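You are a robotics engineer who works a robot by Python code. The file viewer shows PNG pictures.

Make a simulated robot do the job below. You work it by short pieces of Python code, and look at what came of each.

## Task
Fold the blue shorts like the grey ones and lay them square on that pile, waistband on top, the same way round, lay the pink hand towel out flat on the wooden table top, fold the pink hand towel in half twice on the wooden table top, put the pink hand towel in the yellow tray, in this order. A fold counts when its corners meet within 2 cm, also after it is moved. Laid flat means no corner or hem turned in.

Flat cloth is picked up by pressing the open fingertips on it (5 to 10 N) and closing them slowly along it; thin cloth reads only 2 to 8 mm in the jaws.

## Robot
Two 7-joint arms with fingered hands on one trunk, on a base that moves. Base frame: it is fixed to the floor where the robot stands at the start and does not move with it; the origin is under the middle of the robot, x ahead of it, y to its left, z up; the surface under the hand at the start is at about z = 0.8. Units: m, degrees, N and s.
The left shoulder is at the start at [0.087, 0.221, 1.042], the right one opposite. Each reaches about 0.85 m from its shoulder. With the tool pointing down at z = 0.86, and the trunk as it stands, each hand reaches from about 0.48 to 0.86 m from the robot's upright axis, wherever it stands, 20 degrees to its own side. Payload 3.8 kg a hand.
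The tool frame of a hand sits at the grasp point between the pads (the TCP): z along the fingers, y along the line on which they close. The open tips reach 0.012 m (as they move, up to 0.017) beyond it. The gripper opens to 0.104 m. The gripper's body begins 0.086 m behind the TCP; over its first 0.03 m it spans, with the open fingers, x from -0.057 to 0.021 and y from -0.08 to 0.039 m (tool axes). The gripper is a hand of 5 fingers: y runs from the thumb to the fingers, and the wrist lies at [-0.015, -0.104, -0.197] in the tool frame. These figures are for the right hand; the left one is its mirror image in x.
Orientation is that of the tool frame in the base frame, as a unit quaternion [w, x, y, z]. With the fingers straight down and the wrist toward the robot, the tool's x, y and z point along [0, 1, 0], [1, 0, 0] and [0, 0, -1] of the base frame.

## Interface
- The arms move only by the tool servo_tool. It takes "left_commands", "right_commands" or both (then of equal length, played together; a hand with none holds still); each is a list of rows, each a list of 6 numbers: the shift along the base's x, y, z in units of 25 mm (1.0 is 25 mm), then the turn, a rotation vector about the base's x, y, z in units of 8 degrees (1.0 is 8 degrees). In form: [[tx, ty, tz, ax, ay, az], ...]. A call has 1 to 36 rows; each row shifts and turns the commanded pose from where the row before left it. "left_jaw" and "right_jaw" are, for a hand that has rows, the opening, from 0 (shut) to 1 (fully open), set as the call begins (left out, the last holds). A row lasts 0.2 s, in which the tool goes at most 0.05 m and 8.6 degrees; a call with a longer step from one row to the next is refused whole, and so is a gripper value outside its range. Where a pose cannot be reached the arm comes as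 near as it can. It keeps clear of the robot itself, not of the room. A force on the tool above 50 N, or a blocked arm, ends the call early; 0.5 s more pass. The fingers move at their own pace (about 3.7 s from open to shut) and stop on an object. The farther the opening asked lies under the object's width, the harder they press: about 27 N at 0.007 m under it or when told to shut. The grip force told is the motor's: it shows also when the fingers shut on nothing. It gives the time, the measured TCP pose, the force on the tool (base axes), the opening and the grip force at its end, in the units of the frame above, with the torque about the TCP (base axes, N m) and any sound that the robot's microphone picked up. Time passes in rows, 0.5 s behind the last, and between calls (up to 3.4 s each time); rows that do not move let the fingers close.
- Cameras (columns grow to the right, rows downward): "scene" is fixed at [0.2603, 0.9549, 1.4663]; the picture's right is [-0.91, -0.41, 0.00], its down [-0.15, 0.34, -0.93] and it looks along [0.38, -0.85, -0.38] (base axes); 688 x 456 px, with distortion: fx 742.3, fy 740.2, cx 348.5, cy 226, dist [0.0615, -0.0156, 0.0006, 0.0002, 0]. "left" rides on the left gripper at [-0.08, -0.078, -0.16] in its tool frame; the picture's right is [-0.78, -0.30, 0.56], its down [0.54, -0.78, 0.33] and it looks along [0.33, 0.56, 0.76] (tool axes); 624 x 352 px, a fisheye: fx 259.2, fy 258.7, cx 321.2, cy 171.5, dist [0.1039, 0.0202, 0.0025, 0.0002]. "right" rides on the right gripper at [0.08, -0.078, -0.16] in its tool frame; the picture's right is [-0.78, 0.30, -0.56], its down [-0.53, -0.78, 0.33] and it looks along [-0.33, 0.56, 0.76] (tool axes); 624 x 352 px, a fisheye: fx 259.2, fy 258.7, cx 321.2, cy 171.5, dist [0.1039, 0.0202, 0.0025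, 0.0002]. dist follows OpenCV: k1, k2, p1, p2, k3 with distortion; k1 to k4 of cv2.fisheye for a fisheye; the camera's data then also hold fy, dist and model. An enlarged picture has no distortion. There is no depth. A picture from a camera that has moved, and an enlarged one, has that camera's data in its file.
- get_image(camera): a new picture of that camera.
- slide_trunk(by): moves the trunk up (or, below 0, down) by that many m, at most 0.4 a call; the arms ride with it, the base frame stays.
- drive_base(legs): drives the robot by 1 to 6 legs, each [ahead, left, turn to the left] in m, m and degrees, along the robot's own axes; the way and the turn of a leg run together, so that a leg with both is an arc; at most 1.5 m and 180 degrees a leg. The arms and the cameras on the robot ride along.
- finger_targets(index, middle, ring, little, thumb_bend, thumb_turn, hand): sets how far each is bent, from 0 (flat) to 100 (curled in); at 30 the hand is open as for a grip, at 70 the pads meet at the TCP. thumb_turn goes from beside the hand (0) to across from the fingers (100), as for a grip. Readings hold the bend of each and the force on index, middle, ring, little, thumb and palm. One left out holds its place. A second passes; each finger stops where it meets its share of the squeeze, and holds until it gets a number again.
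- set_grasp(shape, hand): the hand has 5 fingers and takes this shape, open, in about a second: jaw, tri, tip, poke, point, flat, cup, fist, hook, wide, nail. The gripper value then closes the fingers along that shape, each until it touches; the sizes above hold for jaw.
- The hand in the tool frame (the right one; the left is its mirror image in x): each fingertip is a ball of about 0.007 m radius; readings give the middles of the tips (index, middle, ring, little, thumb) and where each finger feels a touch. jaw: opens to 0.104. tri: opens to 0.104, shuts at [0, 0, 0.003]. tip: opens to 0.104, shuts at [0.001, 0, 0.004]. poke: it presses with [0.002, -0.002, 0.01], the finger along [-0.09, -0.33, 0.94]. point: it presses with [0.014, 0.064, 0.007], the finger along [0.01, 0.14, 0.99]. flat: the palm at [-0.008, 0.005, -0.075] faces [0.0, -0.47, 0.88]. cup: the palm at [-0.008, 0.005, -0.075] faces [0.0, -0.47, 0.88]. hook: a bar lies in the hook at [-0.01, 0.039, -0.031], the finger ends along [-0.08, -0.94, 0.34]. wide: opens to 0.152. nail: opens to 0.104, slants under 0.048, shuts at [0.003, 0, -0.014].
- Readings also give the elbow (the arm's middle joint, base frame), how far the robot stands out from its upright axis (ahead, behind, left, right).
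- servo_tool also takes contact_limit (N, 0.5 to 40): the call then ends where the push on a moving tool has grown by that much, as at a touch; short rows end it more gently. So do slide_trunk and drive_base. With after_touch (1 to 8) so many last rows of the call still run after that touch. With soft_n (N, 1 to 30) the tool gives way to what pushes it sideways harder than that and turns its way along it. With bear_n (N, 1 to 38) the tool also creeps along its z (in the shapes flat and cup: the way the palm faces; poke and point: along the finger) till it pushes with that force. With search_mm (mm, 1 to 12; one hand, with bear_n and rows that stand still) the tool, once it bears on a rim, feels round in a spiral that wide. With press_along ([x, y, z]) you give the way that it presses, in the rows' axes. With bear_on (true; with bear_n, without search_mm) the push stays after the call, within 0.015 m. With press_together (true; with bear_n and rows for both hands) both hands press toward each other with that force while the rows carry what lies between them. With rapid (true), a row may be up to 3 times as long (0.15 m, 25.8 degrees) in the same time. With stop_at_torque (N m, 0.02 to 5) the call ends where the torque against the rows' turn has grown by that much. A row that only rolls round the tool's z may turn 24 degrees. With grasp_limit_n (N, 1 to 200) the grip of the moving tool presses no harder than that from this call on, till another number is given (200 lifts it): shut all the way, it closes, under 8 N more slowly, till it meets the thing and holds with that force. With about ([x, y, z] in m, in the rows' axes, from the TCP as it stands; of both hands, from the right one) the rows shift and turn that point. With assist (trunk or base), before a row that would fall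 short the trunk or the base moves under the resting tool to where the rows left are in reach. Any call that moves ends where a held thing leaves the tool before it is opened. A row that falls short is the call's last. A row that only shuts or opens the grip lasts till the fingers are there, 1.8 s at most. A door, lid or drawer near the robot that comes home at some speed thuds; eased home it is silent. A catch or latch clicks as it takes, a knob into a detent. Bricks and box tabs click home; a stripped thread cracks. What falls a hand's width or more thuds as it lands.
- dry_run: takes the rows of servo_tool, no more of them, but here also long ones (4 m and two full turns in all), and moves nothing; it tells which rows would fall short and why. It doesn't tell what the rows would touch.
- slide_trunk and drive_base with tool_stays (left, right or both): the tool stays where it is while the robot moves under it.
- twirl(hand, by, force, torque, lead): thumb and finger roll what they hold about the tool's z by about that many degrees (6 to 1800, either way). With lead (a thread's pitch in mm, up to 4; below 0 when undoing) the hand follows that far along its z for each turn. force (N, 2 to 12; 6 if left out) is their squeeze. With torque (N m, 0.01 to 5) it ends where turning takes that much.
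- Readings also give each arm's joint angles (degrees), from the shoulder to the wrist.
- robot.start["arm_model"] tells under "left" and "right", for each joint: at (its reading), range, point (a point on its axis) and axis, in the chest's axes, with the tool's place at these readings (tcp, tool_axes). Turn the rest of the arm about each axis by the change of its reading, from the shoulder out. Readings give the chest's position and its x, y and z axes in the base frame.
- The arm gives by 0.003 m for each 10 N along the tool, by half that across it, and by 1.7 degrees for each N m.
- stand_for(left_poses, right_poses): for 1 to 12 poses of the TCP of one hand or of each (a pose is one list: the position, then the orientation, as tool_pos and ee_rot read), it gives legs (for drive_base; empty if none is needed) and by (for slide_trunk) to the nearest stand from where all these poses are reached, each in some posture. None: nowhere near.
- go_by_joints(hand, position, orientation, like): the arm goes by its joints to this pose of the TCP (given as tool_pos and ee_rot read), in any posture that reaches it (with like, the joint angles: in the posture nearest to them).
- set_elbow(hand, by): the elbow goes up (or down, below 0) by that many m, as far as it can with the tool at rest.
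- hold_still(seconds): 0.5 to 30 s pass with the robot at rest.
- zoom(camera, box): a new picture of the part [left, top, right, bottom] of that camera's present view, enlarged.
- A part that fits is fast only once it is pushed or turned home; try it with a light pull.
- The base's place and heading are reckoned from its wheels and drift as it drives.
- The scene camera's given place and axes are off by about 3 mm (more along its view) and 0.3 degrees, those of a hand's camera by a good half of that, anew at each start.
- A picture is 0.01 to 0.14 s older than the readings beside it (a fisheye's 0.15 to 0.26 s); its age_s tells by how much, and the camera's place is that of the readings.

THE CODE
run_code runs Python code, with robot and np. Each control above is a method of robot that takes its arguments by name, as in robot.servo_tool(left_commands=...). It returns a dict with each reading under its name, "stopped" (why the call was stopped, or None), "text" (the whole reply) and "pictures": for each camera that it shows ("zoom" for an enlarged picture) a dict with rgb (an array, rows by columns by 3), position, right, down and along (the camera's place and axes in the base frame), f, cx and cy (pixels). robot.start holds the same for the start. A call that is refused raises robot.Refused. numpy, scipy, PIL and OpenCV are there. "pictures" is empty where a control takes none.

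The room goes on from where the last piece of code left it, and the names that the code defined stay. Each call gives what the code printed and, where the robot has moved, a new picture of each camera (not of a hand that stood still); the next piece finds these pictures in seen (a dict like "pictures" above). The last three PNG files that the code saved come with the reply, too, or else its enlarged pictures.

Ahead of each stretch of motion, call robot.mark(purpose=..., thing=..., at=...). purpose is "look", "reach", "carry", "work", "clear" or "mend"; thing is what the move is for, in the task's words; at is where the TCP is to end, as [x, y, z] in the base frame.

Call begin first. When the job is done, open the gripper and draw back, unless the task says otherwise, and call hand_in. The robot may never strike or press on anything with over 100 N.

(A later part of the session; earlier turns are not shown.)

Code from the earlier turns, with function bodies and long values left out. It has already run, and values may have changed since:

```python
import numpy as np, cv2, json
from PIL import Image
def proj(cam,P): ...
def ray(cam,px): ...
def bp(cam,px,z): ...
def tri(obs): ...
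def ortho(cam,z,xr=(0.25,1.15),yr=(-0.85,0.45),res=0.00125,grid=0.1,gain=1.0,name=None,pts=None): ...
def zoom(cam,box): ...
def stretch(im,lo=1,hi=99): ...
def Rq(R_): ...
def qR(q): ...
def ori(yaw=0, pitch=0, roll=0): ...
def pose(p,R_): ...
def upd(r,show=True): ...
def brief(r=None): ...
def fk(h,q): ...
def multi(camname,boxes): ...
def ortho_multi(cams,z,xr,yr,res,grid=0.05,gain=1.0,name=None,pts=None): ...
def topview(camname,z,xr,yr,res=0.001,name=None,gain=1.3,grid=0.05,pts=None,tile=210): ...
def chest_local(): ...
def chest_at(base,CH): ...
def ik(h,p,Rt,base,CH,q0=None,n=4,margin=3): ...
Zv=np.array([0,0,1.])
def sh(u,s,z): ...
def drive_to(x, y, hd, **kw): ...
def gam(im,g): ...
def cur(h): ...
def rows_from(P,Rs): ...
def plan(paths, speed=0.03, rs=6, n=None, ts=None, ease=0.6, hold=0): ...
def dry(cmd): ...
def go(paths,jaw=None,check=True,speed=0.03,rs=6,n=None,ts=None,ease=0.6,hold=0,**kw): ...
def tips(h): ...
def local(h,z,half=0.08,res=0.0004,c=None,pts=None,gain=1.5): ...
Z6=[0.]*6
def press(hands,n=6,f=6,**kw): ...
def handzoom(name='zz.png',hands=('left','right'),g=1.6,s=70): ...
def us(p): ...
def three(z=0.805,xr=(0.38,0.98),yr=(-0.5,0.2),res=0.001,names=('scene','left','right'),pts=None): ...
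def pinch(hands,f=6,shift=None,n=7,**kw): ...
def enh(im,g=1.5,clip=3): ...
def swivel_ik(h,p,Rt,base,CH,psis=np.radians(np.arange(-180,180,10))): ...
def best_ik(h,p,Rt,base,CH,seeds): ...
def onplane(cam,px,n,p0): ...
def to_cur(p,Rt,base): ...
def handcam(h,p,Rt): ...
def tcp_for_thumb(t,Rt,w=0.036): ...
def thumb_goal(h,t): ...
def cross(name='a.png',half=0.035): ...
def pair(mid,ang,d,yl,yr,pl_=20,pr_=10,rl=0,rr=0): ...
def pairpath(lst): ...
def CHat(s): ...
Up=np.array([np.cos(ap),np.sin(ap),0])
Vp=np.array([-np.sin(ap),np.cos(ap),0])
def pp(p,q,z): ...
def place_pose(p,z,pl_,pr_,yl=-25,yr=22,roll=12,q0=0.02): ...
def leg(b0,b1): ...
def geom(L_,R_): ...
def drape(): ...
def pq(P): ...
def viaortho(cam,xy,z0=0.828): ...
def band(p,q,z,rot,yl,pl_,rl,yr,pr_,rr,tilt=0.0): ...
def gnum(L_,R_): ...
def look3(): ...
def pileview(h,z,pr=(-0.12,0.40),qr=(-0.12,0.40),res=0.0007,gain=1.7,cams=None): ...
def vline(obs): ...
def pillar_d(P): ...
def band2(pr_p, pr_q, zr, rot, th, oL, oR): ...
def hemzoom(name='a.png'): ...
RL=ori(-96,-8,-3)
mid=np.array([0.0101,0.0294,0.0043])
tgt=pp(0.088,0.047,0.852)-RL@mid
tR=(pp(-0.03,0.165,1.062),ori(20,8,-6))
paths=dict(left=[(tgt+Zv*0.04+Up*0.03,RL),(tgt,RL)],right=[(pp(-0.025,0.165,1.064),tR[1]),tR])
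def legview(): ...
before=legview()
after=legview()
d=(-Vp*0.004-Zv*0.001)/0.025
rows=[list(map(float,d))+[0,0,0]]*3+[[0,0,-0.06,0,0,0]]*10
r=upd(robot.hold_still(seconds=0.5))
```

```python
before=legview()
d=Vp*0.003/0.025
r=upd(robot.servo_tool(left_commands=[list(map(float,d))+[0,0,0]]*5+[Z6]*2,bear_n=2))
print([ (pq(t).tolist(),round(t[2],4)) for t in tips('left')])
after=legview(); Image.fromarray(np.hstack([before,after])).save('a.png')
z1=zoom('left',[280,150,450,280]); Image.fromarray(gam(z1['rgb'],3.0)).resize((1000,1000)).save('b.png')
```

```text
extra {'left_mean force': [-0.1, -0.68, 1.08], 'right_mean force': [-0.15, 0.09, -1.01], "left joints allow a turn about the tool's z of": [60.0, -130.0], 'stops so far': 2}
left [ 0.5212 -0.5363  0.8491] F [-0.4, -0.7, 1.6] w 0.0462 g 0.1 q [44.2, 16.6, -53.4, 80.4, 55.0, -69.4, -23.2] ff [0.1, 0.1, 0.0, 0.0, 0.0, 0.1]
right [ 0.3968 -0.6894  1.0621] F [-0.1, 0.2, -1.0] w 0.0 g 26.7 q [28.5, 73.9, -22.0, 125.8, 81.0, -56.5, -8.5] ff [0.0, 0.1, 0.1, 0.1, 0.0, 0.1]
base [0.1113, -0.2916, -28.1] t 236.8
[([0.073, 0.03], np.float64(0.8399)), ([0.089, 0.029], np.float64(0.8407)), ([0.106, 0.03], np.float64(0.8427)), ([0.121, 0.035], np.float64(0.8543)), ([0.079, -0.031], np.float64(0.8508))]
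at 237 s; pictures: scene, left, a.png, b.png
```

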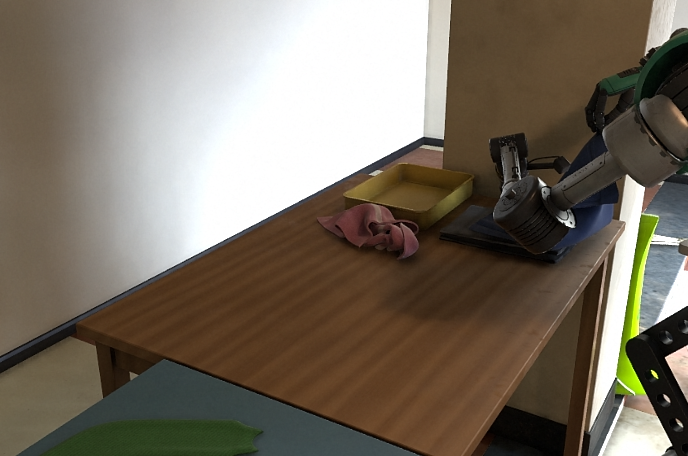

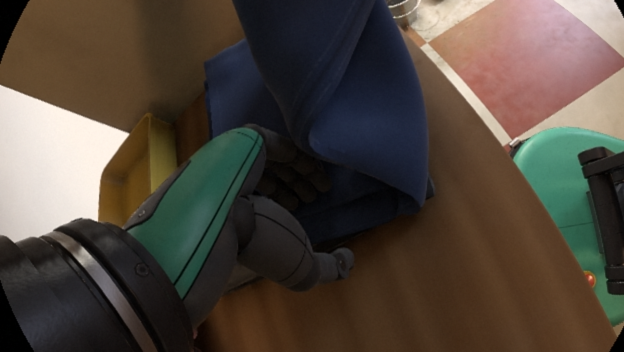

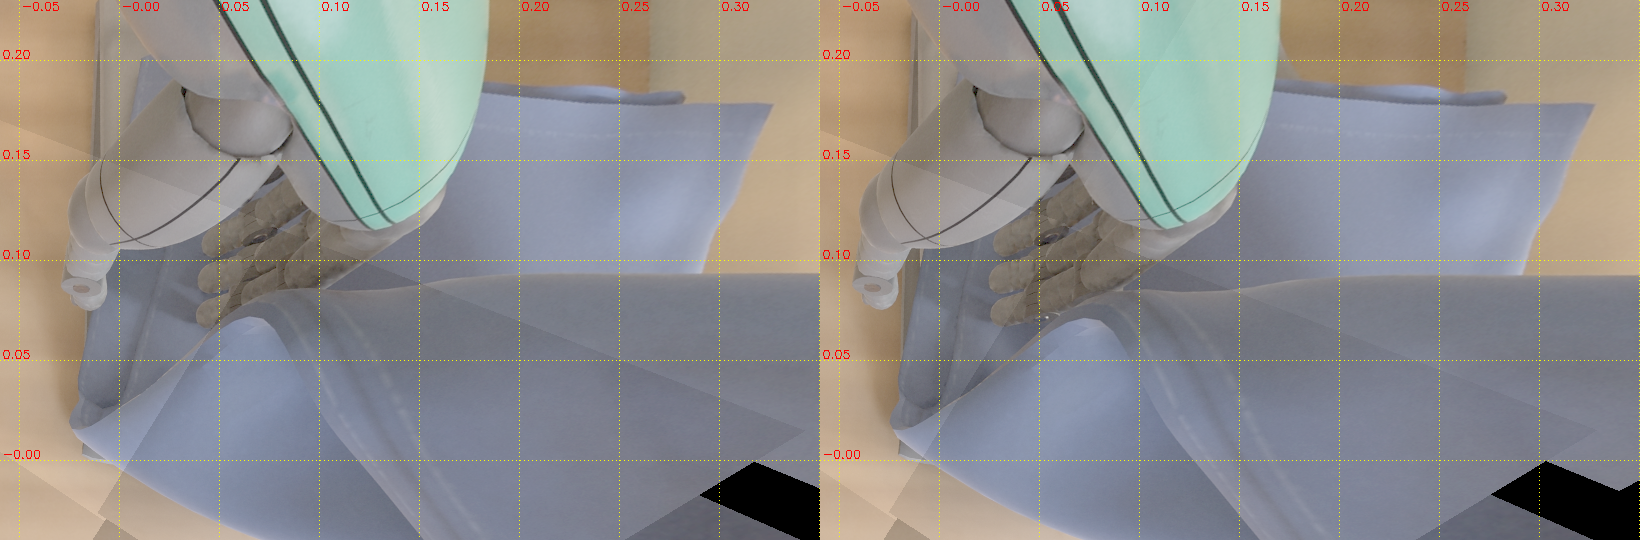

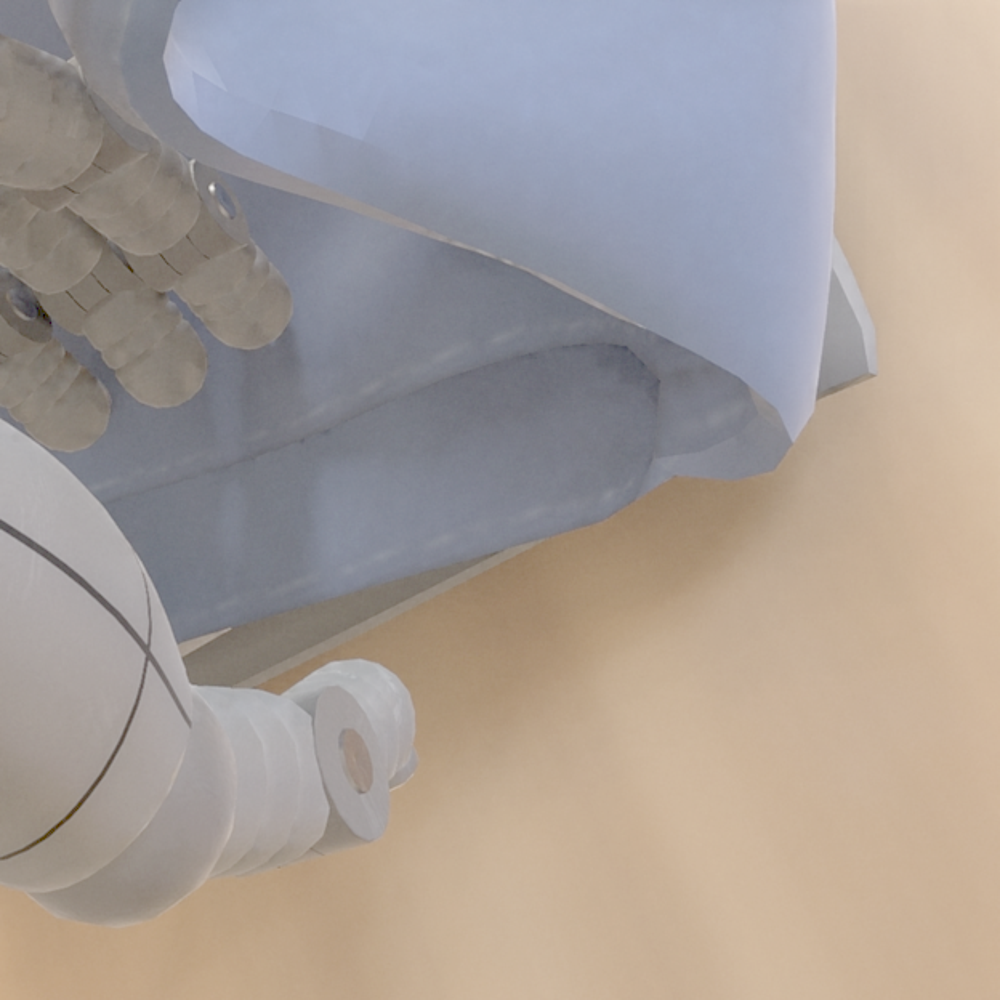

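```python
RL=ori(-96,0,-3)
th=np.array([0.0003,-0.023,0.0027])
tgt=pp(0.088,0.021,0.8415)-RL@th
print(pq(tgt),tgt[2])
p0=cur('left')[0]
go(dict(left=[(p0+Zv*0.008-Vp*0.008,None),(tgt+Zv*0.008,RL),(tgt,RL)]),speed=0.008,jaw=dict(left=0.3))
press(['left'],n=5,f=5)
print([ (pq(t).tolist(),round(t[2],4)) for t in tips('left')])
before=legview()
pinch(['left'],f=5,shift=dict(left=-0.008))
print([ (pq(t).tolist(),round(t[2],4)) for t in tips('left')])
after=legview(); Image.fromarray(np.hstack([before,after])).save('a.png')
z1=zoom('left',[280,150,450,280]); Image.fromarray(gam(z1['rgb'],3.0)).resize((1000,1000)).save('b.png')
```

```text
[0.088 0.044] 0.8442120005307102
extra {"left joints allow a turn about the tool's z of": [50.0, -110.0], 'stops so far': 2}
left [ 0.5256 -0.5803  0.8451] F [-0.2, 0.8, 1.9] w 0.0297 g 0.1 q [44.6, 11.2, -51.4, 71.8, 57.7, -62.1, -29.4] ff [0.0, 0.0, 0.0, 0.0, 0.0, 0.0]
right [ 0.3968 -0.6893  1.0621] F [-0.1, 0.1, -0.9] w 0.0 g 26.5 q [28.5, 73.9, -22.0, 125.8, 81.0, -56.5, -8.5] ff [0.0, 0.0, 0.0, 0.0, 0.0, 0.1]
base [0.1113, -0.2916, -28.1] t 239.0
left err [-0.0003  0.0003  0.0009] elbow [0.433, -0.1771, 1.0459]
extra {'left_mean force': [-0.08, 0.24, 3.8], 'right_mean force': [-0.15, 0.1, -0.99], "left joints allow a turn about the tool's z of": [50.0, -110.0], 'stops so far': 2}
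left [ 0.5254 -0.5806  0.8444] F [-0.2, 0.3, 4.9] w 0.0303 g 0.1 q [44.5, 11.3, -51.4, 71.8, 57.7, -61.7, -29.6] ff [0.1, 0.0, 0.0, 0.0, 0.0, 0.0]
right [ 0.3966 -0.6892  1.0622] F [-0.1, 0.0, -1.0] w 0.0 g 27.0 q [28.5, 73.9, -22.0, 125.8, 81.0, -56.5, -8.5] ff [0.0, 0.0, 0.1, 0.1, 0.0, 0.0]
base [0.1113, -0.2916, -28.1] t 240.3
[([0.081, 0.067], np.float64(0.8399)), ([0.098, 0.065], np.float64(0.8391)), ([0.115, 0.068], np.float64(0.8426)), ([0.131, 0.07], np.float64(0.8539)), ([0.087, 0.021], np.float64(0.842))]
extra {"left joints allow a turn about the tool's z of": [50.0, -110.0], 'stops so far': 2}
left [ 0.5262 -0.5747  0.8438] F [-0.4, -2.9, 4.5] w 0.0 g 26.9 q [43.8, 12.4, -51.2, 73.2, 57.9, -61.9, -29.6] ff [0.0, 0.1, 0.0, 0.1, 0.0, 0.0]
right [ 0.3966 -0.6896  1.0621] F [-0.2, 0.3, -0.9] w 0.0 g 27.0 q [28.5, 73.9, -22.0, 125.8, 81.0, -56.5, -8.5] ff [0.0, 0.1, 0.1, 0.0, 0.1, 0.0]
base [0.1112, -0.2916, -28.2] t 243.5
[([0.08, 0.041], np.float64(0.8407)), ([0.096, 0.042], np.float64(0.8402)), ([0.115, 0.038], np.float64(0.8422)), ([0.13, 0.039], np.float64(0.8533)), ([0.088, 0.03], np.float64(0.8401))]
at 244 s; pictures: scene, left, a.png, b.png
```

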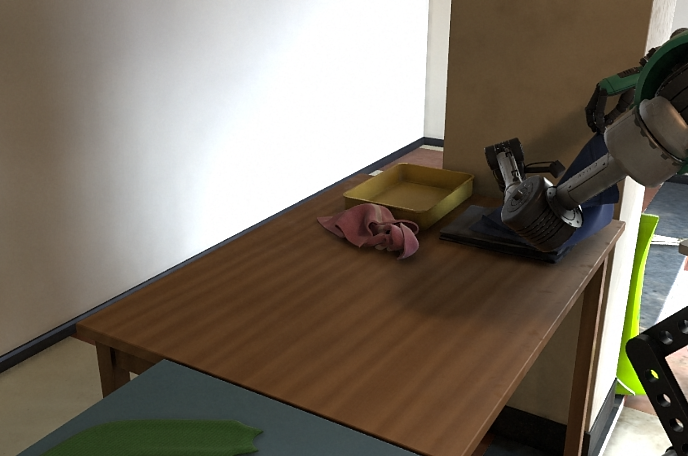

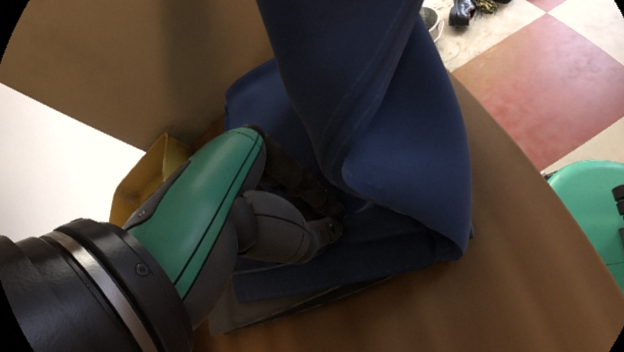

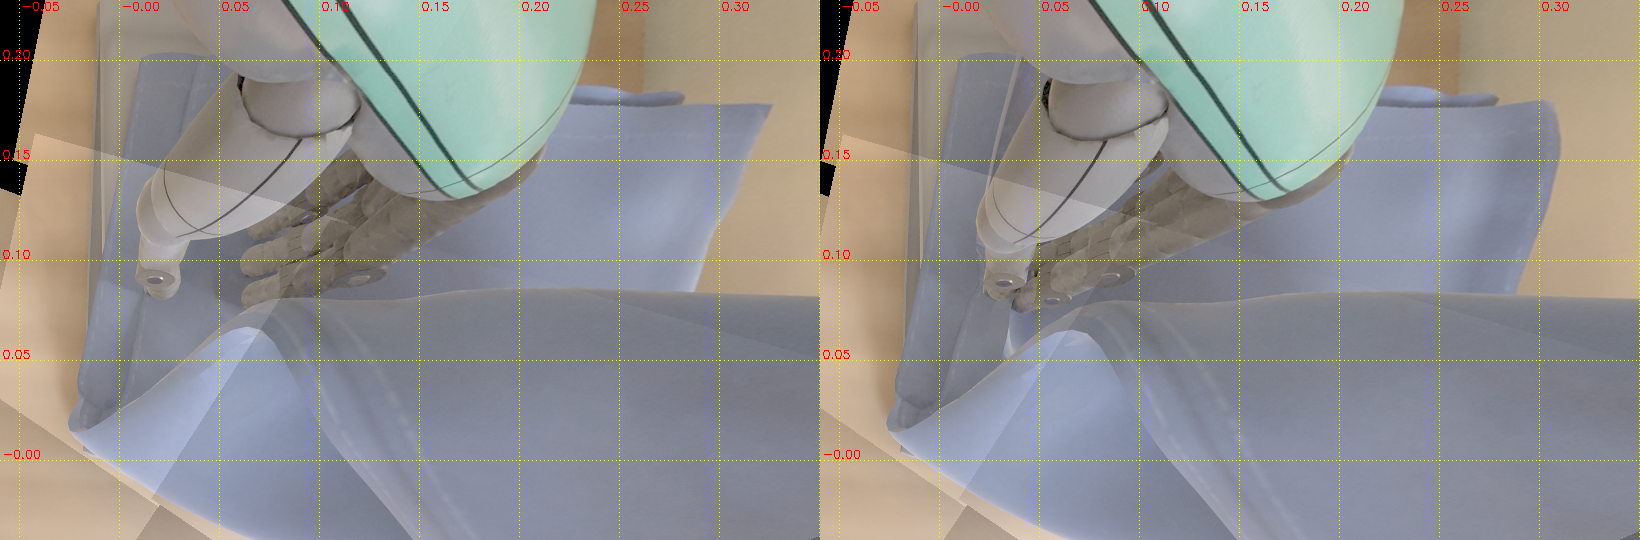

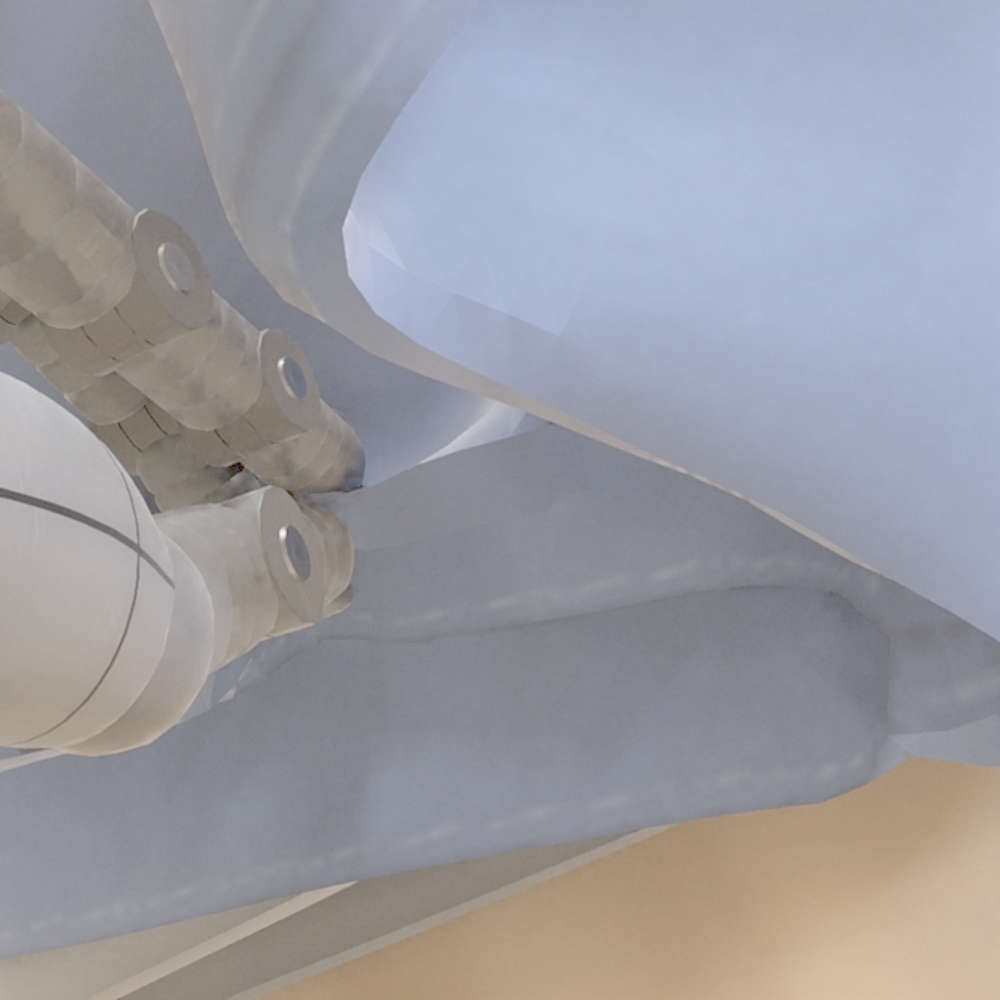

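```python
p0=cur('left')[0]
go(dict(left=[(p0+Zv*0.016+Vp*0.003,None),(p0+Zv*0.018+Vp*0.026-Up*0.002,None)]),speed=0.005,hold=2)
after=legview(); Image.fromarray(np.hstack([after,pileview('right',0.836,(-0.04,0.23),(-0.06,0.35),0.0005,gain=2.4)])).save('a.png')
z1=zoom('left',[230,140,450,330]); Image.fromarray(gam(z1['rgb'],3.0)).resize((1000,1000)).save('b.png')
```

```text
extra {'left_mean force': [-0.58, -0.53, 0.4], 'right_mean force': [-0.06, 0.25, -0.9], "left joints allow a turn about the tool's z of": [60.0, -130.0], 'stops so far': 2}
left [ 0.5272 -0.5457  0.859 ] F [-0.7, -0.5, 0.2] w 0.0 g 26.7 q [41.9, 17.7, -49.7, 81.3, 58.8, -64.8, -27.6] ff [0.0, 0.0, 0.1, 0.1, 0.0, 0.0]
right [ 0.397  -0.6895  1.062 ] F [-0.1, 0.2, -0.9] w 0.0 g 26.5 q [28.5, 73.9, -22.0, 125.8, 81.0, -56.5, -8.5] ff [0.0, 0.1, 0.0, 0.1, 0.0, 0.1]
base [0.1113, -0.2916, -28.1] t 246.0
left err [ 0.0004  0.0029 -0.0028] elbow [0.4379, -0.142, 1.0411]
at 246 s; pictures: scene, left, a.png, b.png
```

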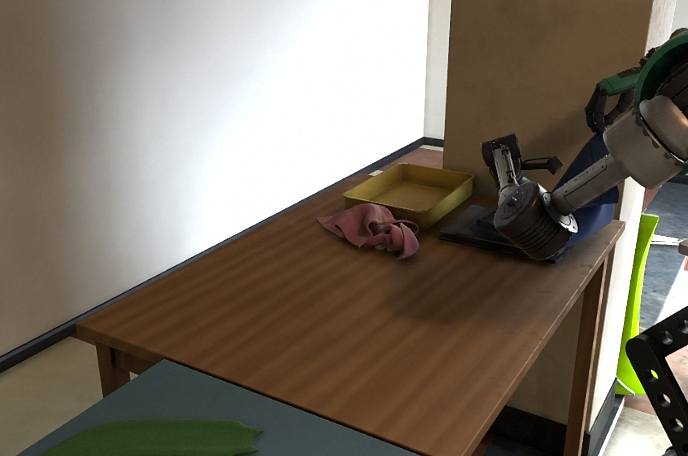

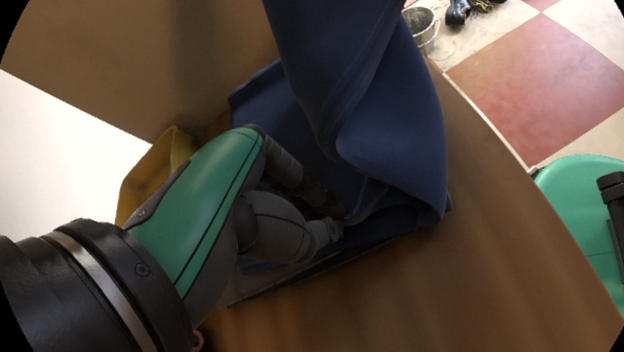

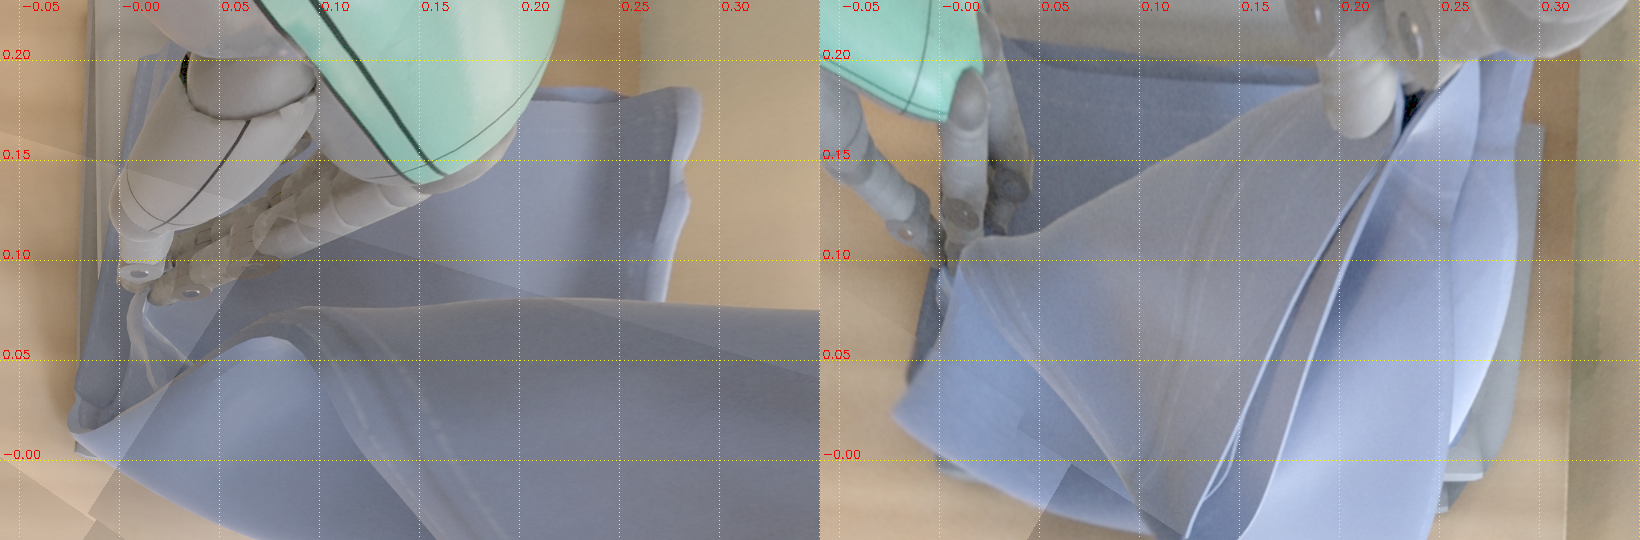

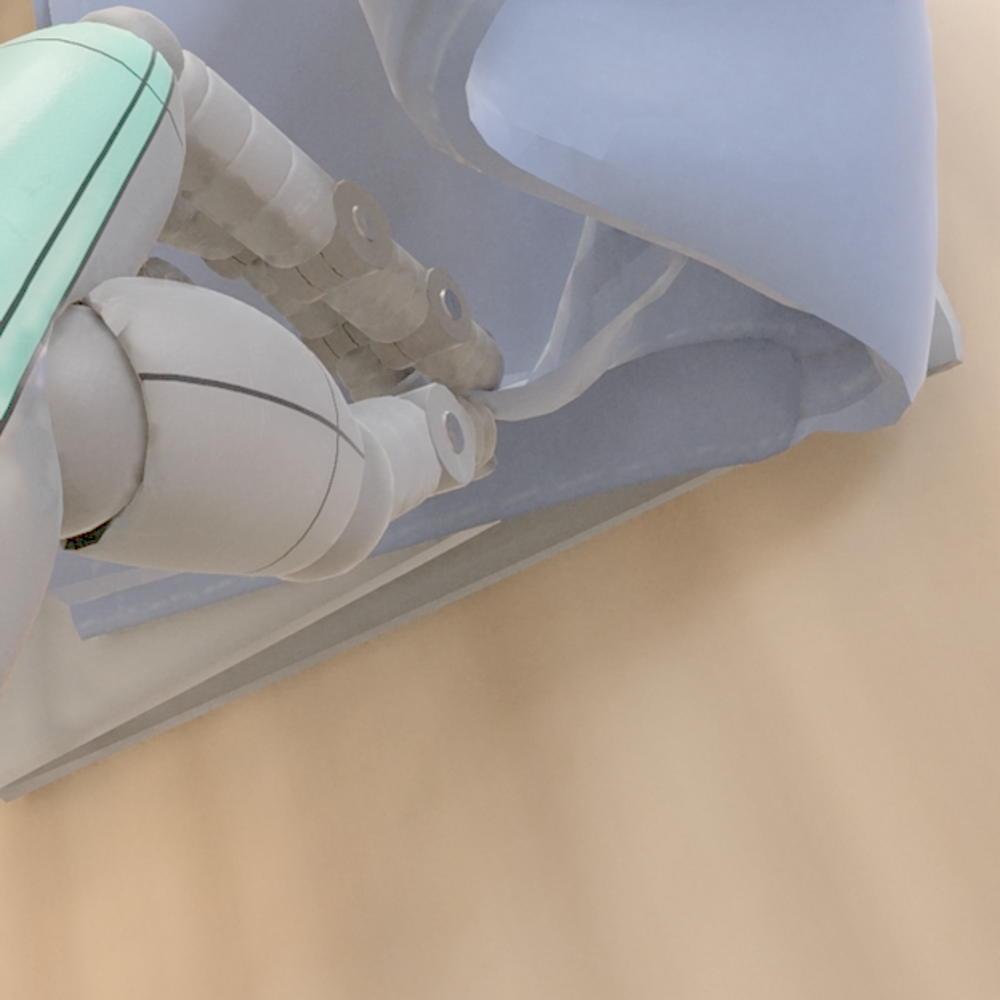

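```python
p0=cur('left')[0]
go(dict(left=[(p0-Zv*0.008+Vp*0.001,None)]),speed=0.005)
upd(robot.servo_tool(left_commands=[list(map(float,Vp*0.002/0.025))+[0,0,0]]*3+[Z6],left_jaw=0.25),False)
p0=cur('left')[0]
go(dict(left=[(p0+Zv*0.03+Vp*0.005+Up*0.005,None),(pp(0.10,-0.05,0.95),ori(-80,8,-8))]),speed=0.02,jaw=dict(left=0.35),hold=1)
Image.fromarray(np.hstack([legview(),pileview('right',0.836,(-0.04,0.23),(-0.06,0.35),0.0005,gain=2.4)])).save('a.png')
z1=zoom('left',[300,60,520,290]); Image.fromarray(gam(z1['rgb'],2.6)).resize((1100,1100)).save('b.png')
```

```text
extra {"left joints allow a turn about the tool's z of": [60.0, -130.0], 'stops so far': 2}
left [ 0.5267 -0.5446  0.8508] F [-0.1, -0.4, 0.5] w 0.0 g 27.1 q [41.3, 17.6, -49.9, 80.6, 58.6, -64.0, -28.3] ff [0.0, 0.0, 0.1, 0.0, 0.1, 0.0]
right [ 0.397  -0.6894  1.0621] F [0.0, 0.3, -0.9] w 0.0 g 26.9 q [28.5, 73.9, -22.0, 125.8, 81.0, -56.5, -8.5] ff [0.0, 0.1, 0.1, 0.0, 0.1, 0.1]
base [0.1113, -0.2916, -28.1] t 246.9
left err [-0.0006  0.0001 -0.0002] elbow [0.4351, -0.141, 1.0388]
extra {"left joints allow a turn about the tool's z of": [160.0, -100.0], 'stops so far': 2}
left [ 0.5479 -0.4878  0.9497] F [0.0, 0.1, 0.1] w 0.036 g 0.1 q [34.1, 31.5, -37.1, 104.1, 60.0, -65.1, -9.0] ff [0.0, 0.0, 0.1, 0.1, 0.0, 0.1]
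right [ 0.397  -0.6895  1.062 ] F [-0.1, 0.3, -0.9] w 0.0 g 26.8 q [28.5, 73.9, -22.0, 125.8, 81.0, -56.5, -8.5] ff [0.0, 0.1, 0.0, 0.0, 0.0, 0.0]
base [0.1113, -0.2916, -28.1] t 250.2
left err [ 0.0004  0.0006 -0.0003] elbow [0.435, -0.0611, 1.0419]
at 250 s; pictures: scene, left, a.png, b.png
```

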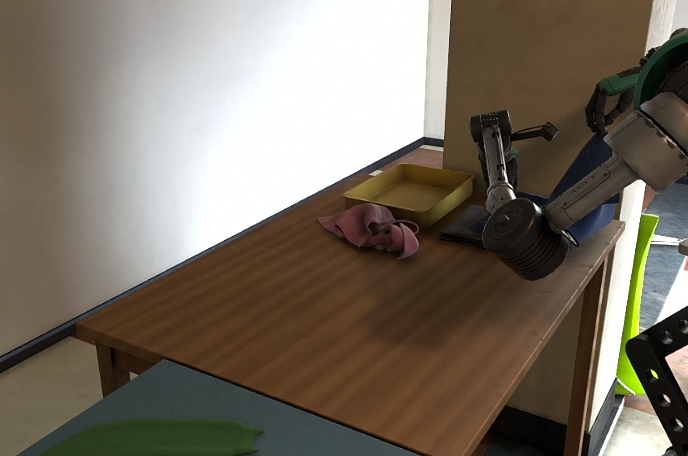

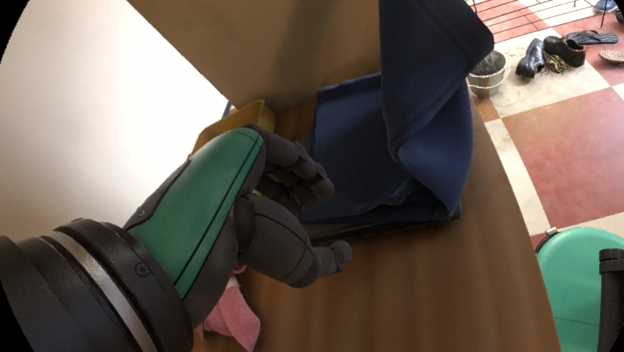

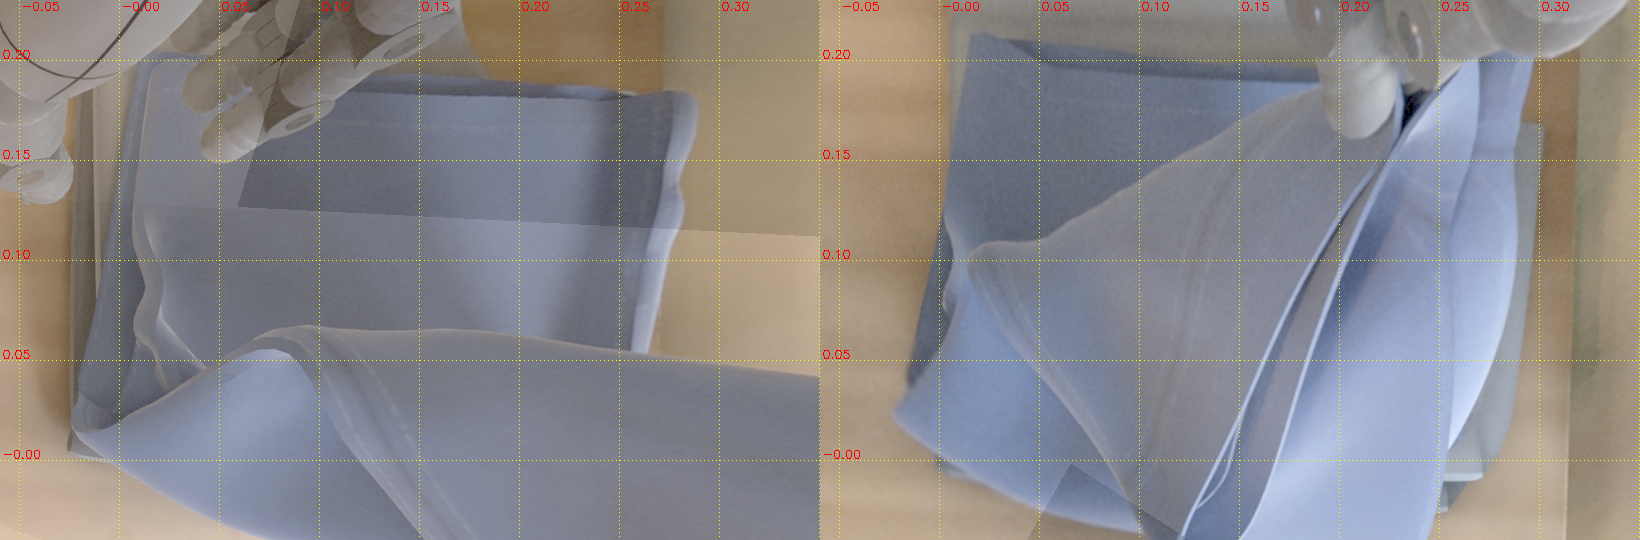

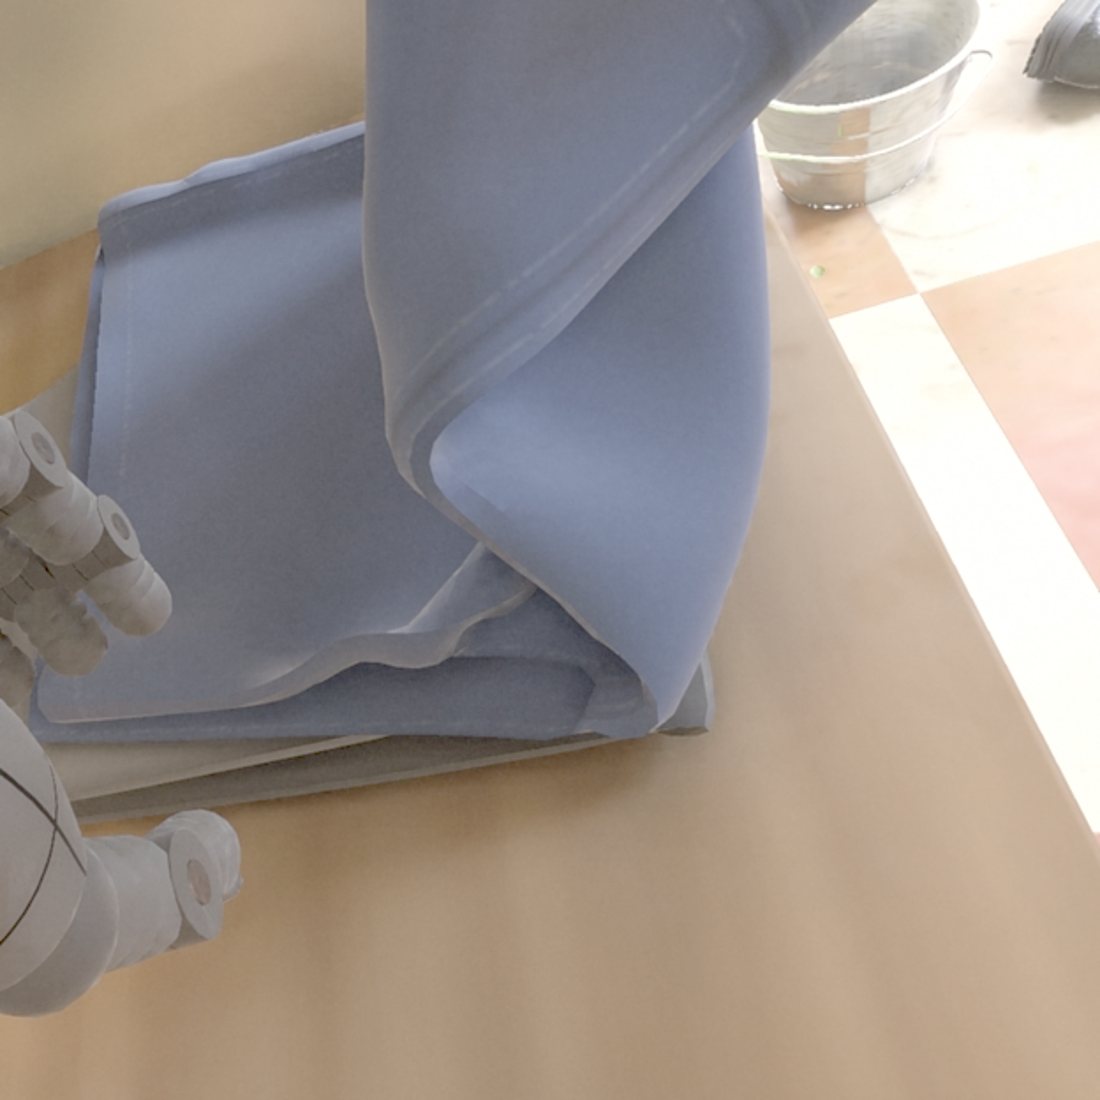

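```python
cr=robot.get_image(camera='right')['pictures']['right']; cl=robot.get_image(camera='left')['pictures']['left']
u=proj(cr,pp(0.195,0.04,0.835)); print(u)
z2=zoom('right',[u[0]-25,u[1]-25,u[0]+25,u[1]+25])
u=proj(cl,pp(0.18,0.03,0.835)); print(u)
z1=zoom('left',[u[0]-35,u[1]-35,u[0]+35,u[1]+35])
Image.fromarray(np.hstack([enh(z2['rgb']),enh(z1['rgb'])])).save('a.png')
```

```text
[262.69185077 134.78797526]
[314.47961171 207.90169254]
at 250 s; pictures: a.png
```

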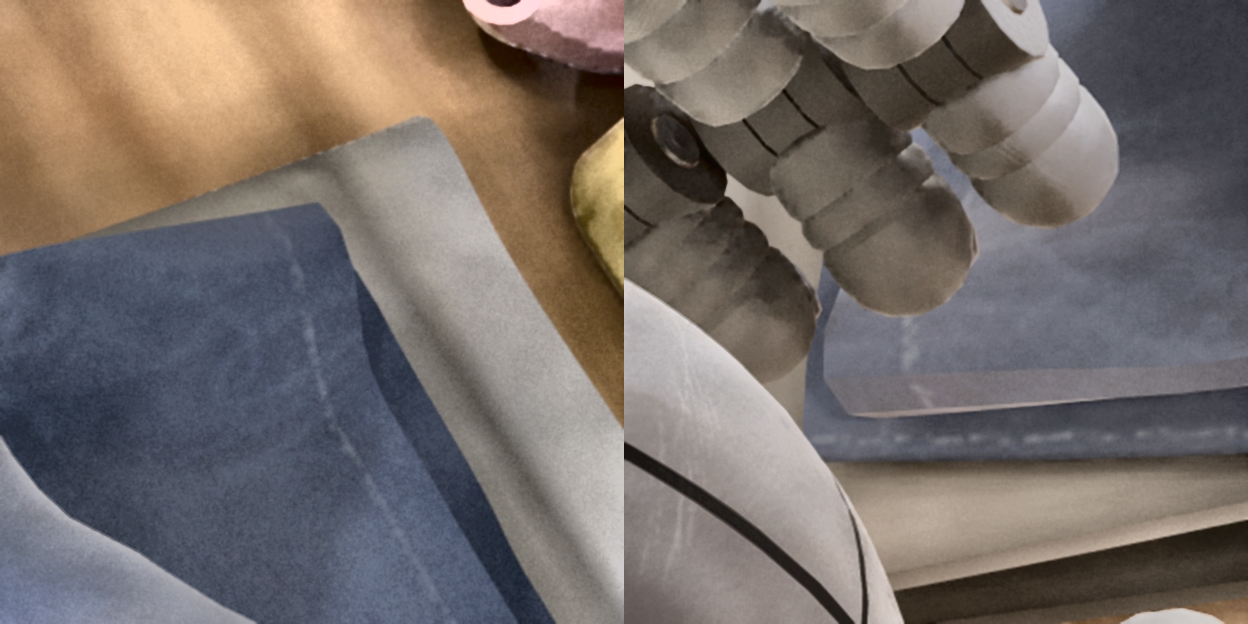

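```python
RL=ori(-100,5,-2)
mid=np.array([0.0101,0.0245,0.0043])
tgt=pp(0.172,0.05,0.841)-RL@mid
paths=dict(left=[(tgt+Zv*0.04+Vp*0.015,RL),(tgt+Zv*0.002,RL)])
r=robot.dry_run(**plan(paths,speed=0.02)); print(r['text'][:300])
if 'every row is in reach' in r['text']:
    robot.mark(purpose='mend',thing='blue shorts',at=[float(v) for v in tgt])
    go(paths,speed=0.02)
    press(['left'],n=4,f=4)
    print([ (pq(t).tolist(),round(t[2],4)) for t in tips('left')])
    z1=zoom('left',[270,150,420,300]); Image.fromarray(gam(z1['rgb'],3.0)).resize((900,900)).save('b.png')
```

```text
every row is in reach
left fingertips at the last pose, as now bent (base frame): [[0.593, -0.593, 0.844], [0.61, -0.596, 0.843], [0.627, -0.6, 0.846], [0.642, -0.604, 0.858], [0.608, -0.544, 0.84]]
extra {"left joints allow a turn about the tool's z of": [20.0, -140.0], 'stops so far': 2}
left [ 0.6037 -0.5687  0.8449] F [0.0, 0.0, 0.2] w 0.036 g 0.2 q [50.0, 9.3, -44.5, 53.9, 70.0, -61.2, -53.1] ff [0.0, 0.0, 0.1, 0.0, 0.0, 0.0]
right [ 0.397  -0.6895  1.062 ] F [-0.1, 0.3, -0.9] w 0.0 g 27.3 q [28.5, 73.9, -22.0, 125.8, 81.0, -56.5, -8.5] ff [0.0, 0.0, 0.0, 0.0, 0.0, 0.1]
base [0.1113, -0.2916, -28.1] t 252.6
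left err [ 0.0001  0.0003 -0.0006] elbow [0.448, -0.193, 1.0678]
extra {'left_mean force': [-0.02, 0.24, 1.87], 'left_touch': [None, None, None, None, [0.0, -0.0283, 0.0122]], 'right_mean force': [-0.06, 0.39, -0.92], "left joints allow a turn about the tool's z of": [20.0, -140.0], 'stops so far': 2}
left [ 0.6032 -0.5699  0.8421] F [-0.4, 1.1, 3.8] w 0.0363 g 0.0 q [50.0, 8.9, -44.5, 53.1, 70.0, -60.8, -53.7] ff [0.2, 0.0, 0.0, 0.0, 1.2, 0.0]
right [ 0.3966 -0.6892  1.0622] F [0.0, 0.4, -0.8] w 0.0 g 26.6 q [28.5, 73.9, -22.0, 125.8, 81.0, -56.5, -8.5] ff [0.0, 0.0, 0.0, 0.0, 0.0, 0.0]
base [0.1113, -0.2916, -28.1] t 253.7
[([0.156, 0.05], np.float64(0.8405)), ([0.172, 0.05], np.float64(0.84)), ([0.189, 0.054], np.float64(0.8435)), ([0.205, 0.056], np.float64(0.8553)), ([0.165, 0.0], np.float64(0.8367))]
at 254 s; pictures: scene, left, b.png
```

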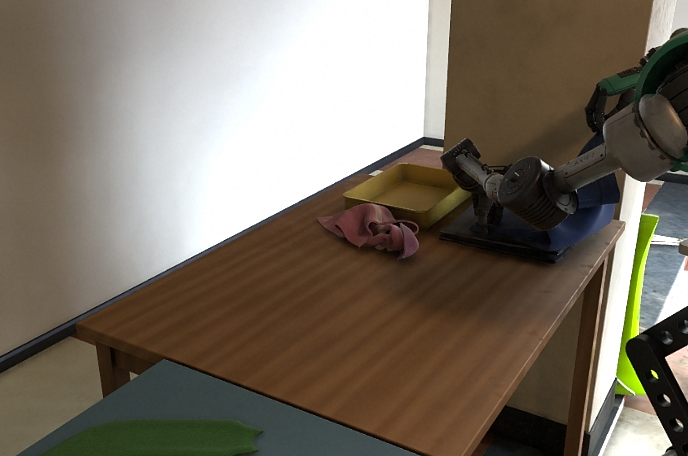

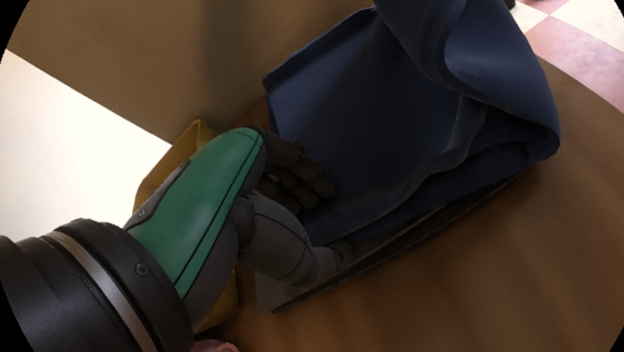

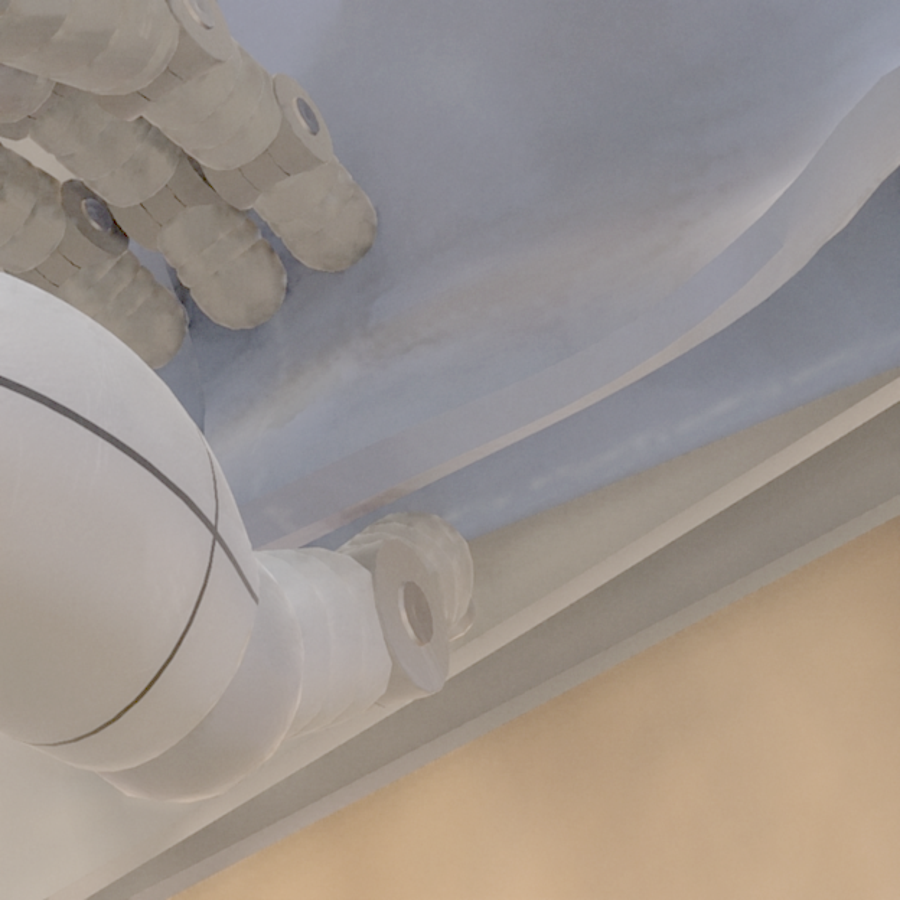

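```python
p0,R_=cur('left'); tipm=p0+R_@mid
RL=ori(-100,0,-2)
go(dict(left=[(tipm-RL@mid+Zv*0.001,RL)]),n=3)
press(['left'],n=2,f=4)
print([ (pq(t).tolist(),round(t[2],4)) for t in tips('left')])
pinch(['left'],f=4,shift=dict(left=0.016),n=8)
print([ (pq(t).tolist(),round(t[2],4)) for t in tips('left')])
p0=cur('left')[0]
go(dict(left=[(p0+Zv*0.016,None)]),speed=0.006,hold=1)
Image.fromarray(np.hstack([legview(),pileview('right',0.836,(-0.04,0.23),(-0.06,0.35),0.0005,gain=2.4)])).save('a.png')
z1=zoom('left',[270,150,420,300]); Image.fromarray(gam(z1['rgb'],3.0)).resize((900,900)).save('b.png')
```

```text
extra {"left joints allow a turn about the tool's z of": [20.0, -130.0], 'stops so far': 2}
left [ 0.6035 -0.5697  0.8444] F [-0.4, 0.3, 2.5] w 0.0375 g 0.0 q [52.5, 7.6, -46.6, 51.4, 67.2, -63.1, -50.1] ff [0.1, 0.0, 0.1, 0.0, 0.1, 0.0]
right [ 0.3969 -0.6893  1.0621] F [-0.1, 0.4, -1.0] w 0.0 g 26.6 q [28.5, 73.9, -22.0, 125.8, 81.0, -56.5, -8.5] ff [0.1, 0.1, 0.0, 0.0, 0.1, 0.1]
base [0.1113, -0.2916, -28.1] t 254.8
left err [ 0.0004  0.0005 -0.0008] elbow [0.4502, -0.2058, 1.0771]
extra {'left_mean force': [-0.14, 0.66, 3.37], 'right_mean force': [-0.04, 0.37, -0.97], "left joints allow a turn about the tool's z of": [20.0, -130.0], 'stops so far': 2}
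left [ 0.6039 -0.57    0.8438] F [0.0, 0.6, 4.2] w 0.0375 g 0.0 q [52.5, 7.5, -46.6, 51.1, 67.3, -62.9, -50.4] ff [0.0, 0.0, 0.0, 0.0, 0.0, 0.0]
right [ 0.3966 -0.6892  1.0622] F [0.0, 0.4, -1.0] w 0.0 g 27.0 q [28.5, 73.9, -22.0, 125.8, 81.0, -56.5, -8.5] ff [0.0, 0.0, 0.1, 0.0, 0.0, 0.0]
base [0.1113, -0.2916, -28.1] t 255.8
[([0.155, 0.05], np.float64(0.8396)), ([0.173, 0.052], np.float64(0.8408)), ([0.19, 0.054], np.float64(0.8431)), ([0.206, 0.056], np.float64(0.8547)), ([0.166, -0.0], np.float64(0.8403))]
extra {"left joints allow a turn about the tool's z of": [10.0, -120.0], 'stops so far': 2}
left [ 0.6005 -0.585   0.845 ] F [0.0, 2.3, 4.0] w 0.0 g 27.1 q [54.2, 4.5, -46.8, 47.0, 66.8, -62.3, -50.8] ff [0.0, 0.1, 0.0, 0.0, 0.0, 0.0]
right [ 0.3966 -0.6889  1.0623] F [-0.1, 0.4, -1.0] w 0.0 g 26.8 q [28.5, 73.9, -22.0, 125.8, 81.0, -56.5, -8.5] ff [0.1, 0.1, 0.1, 0.0, 0.0, 0.1]
base [0.1112, -0.2916, -28.1] t 259.6
[([0.155, 0.044], np.float64(0.8402)), ([0.171, 0.047], np.float64(0.8409)), ([0.191, 0.043], np.float64(0.8432)), ([0.206, 0.045], np.float64(0.8558)), ([0.163, 0.031], np.float64(0.8416))]
extra {"left joints allow a turn about the tool's z of": [20.0, -130.0], 'stops so far': 2}
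left [ 0.6006 -0.5852  0.8596] F [-0.5, 0.2, -0.1] w 0.0 g 26.6 q [54.5, 5.5, -46.7, 50.1, 66.4, -63.8, -48.6] ff [0.0, 0.0, 0.0, 0.0, 0.0, 0.0]
right [ 0.397  -0.6895  1.0621] F [-0.1, 0.3, -0.8] w 0.0 g 27.3 q [28.5, 73.9, -22.0, 125.8, 81.0, -56.5, -8.5] ff [0.1, 0.0, 0.0, 0.0, 0.0, 0.0]
base [0.1113, -0.2916, -28.1] t 260.7
left err [ 0.0001 -0.0002 -0.0014] elbow [0.4509, -0.2181, 1.0849]
at 261 s; pictures: scene, left, a.png, b.png
```

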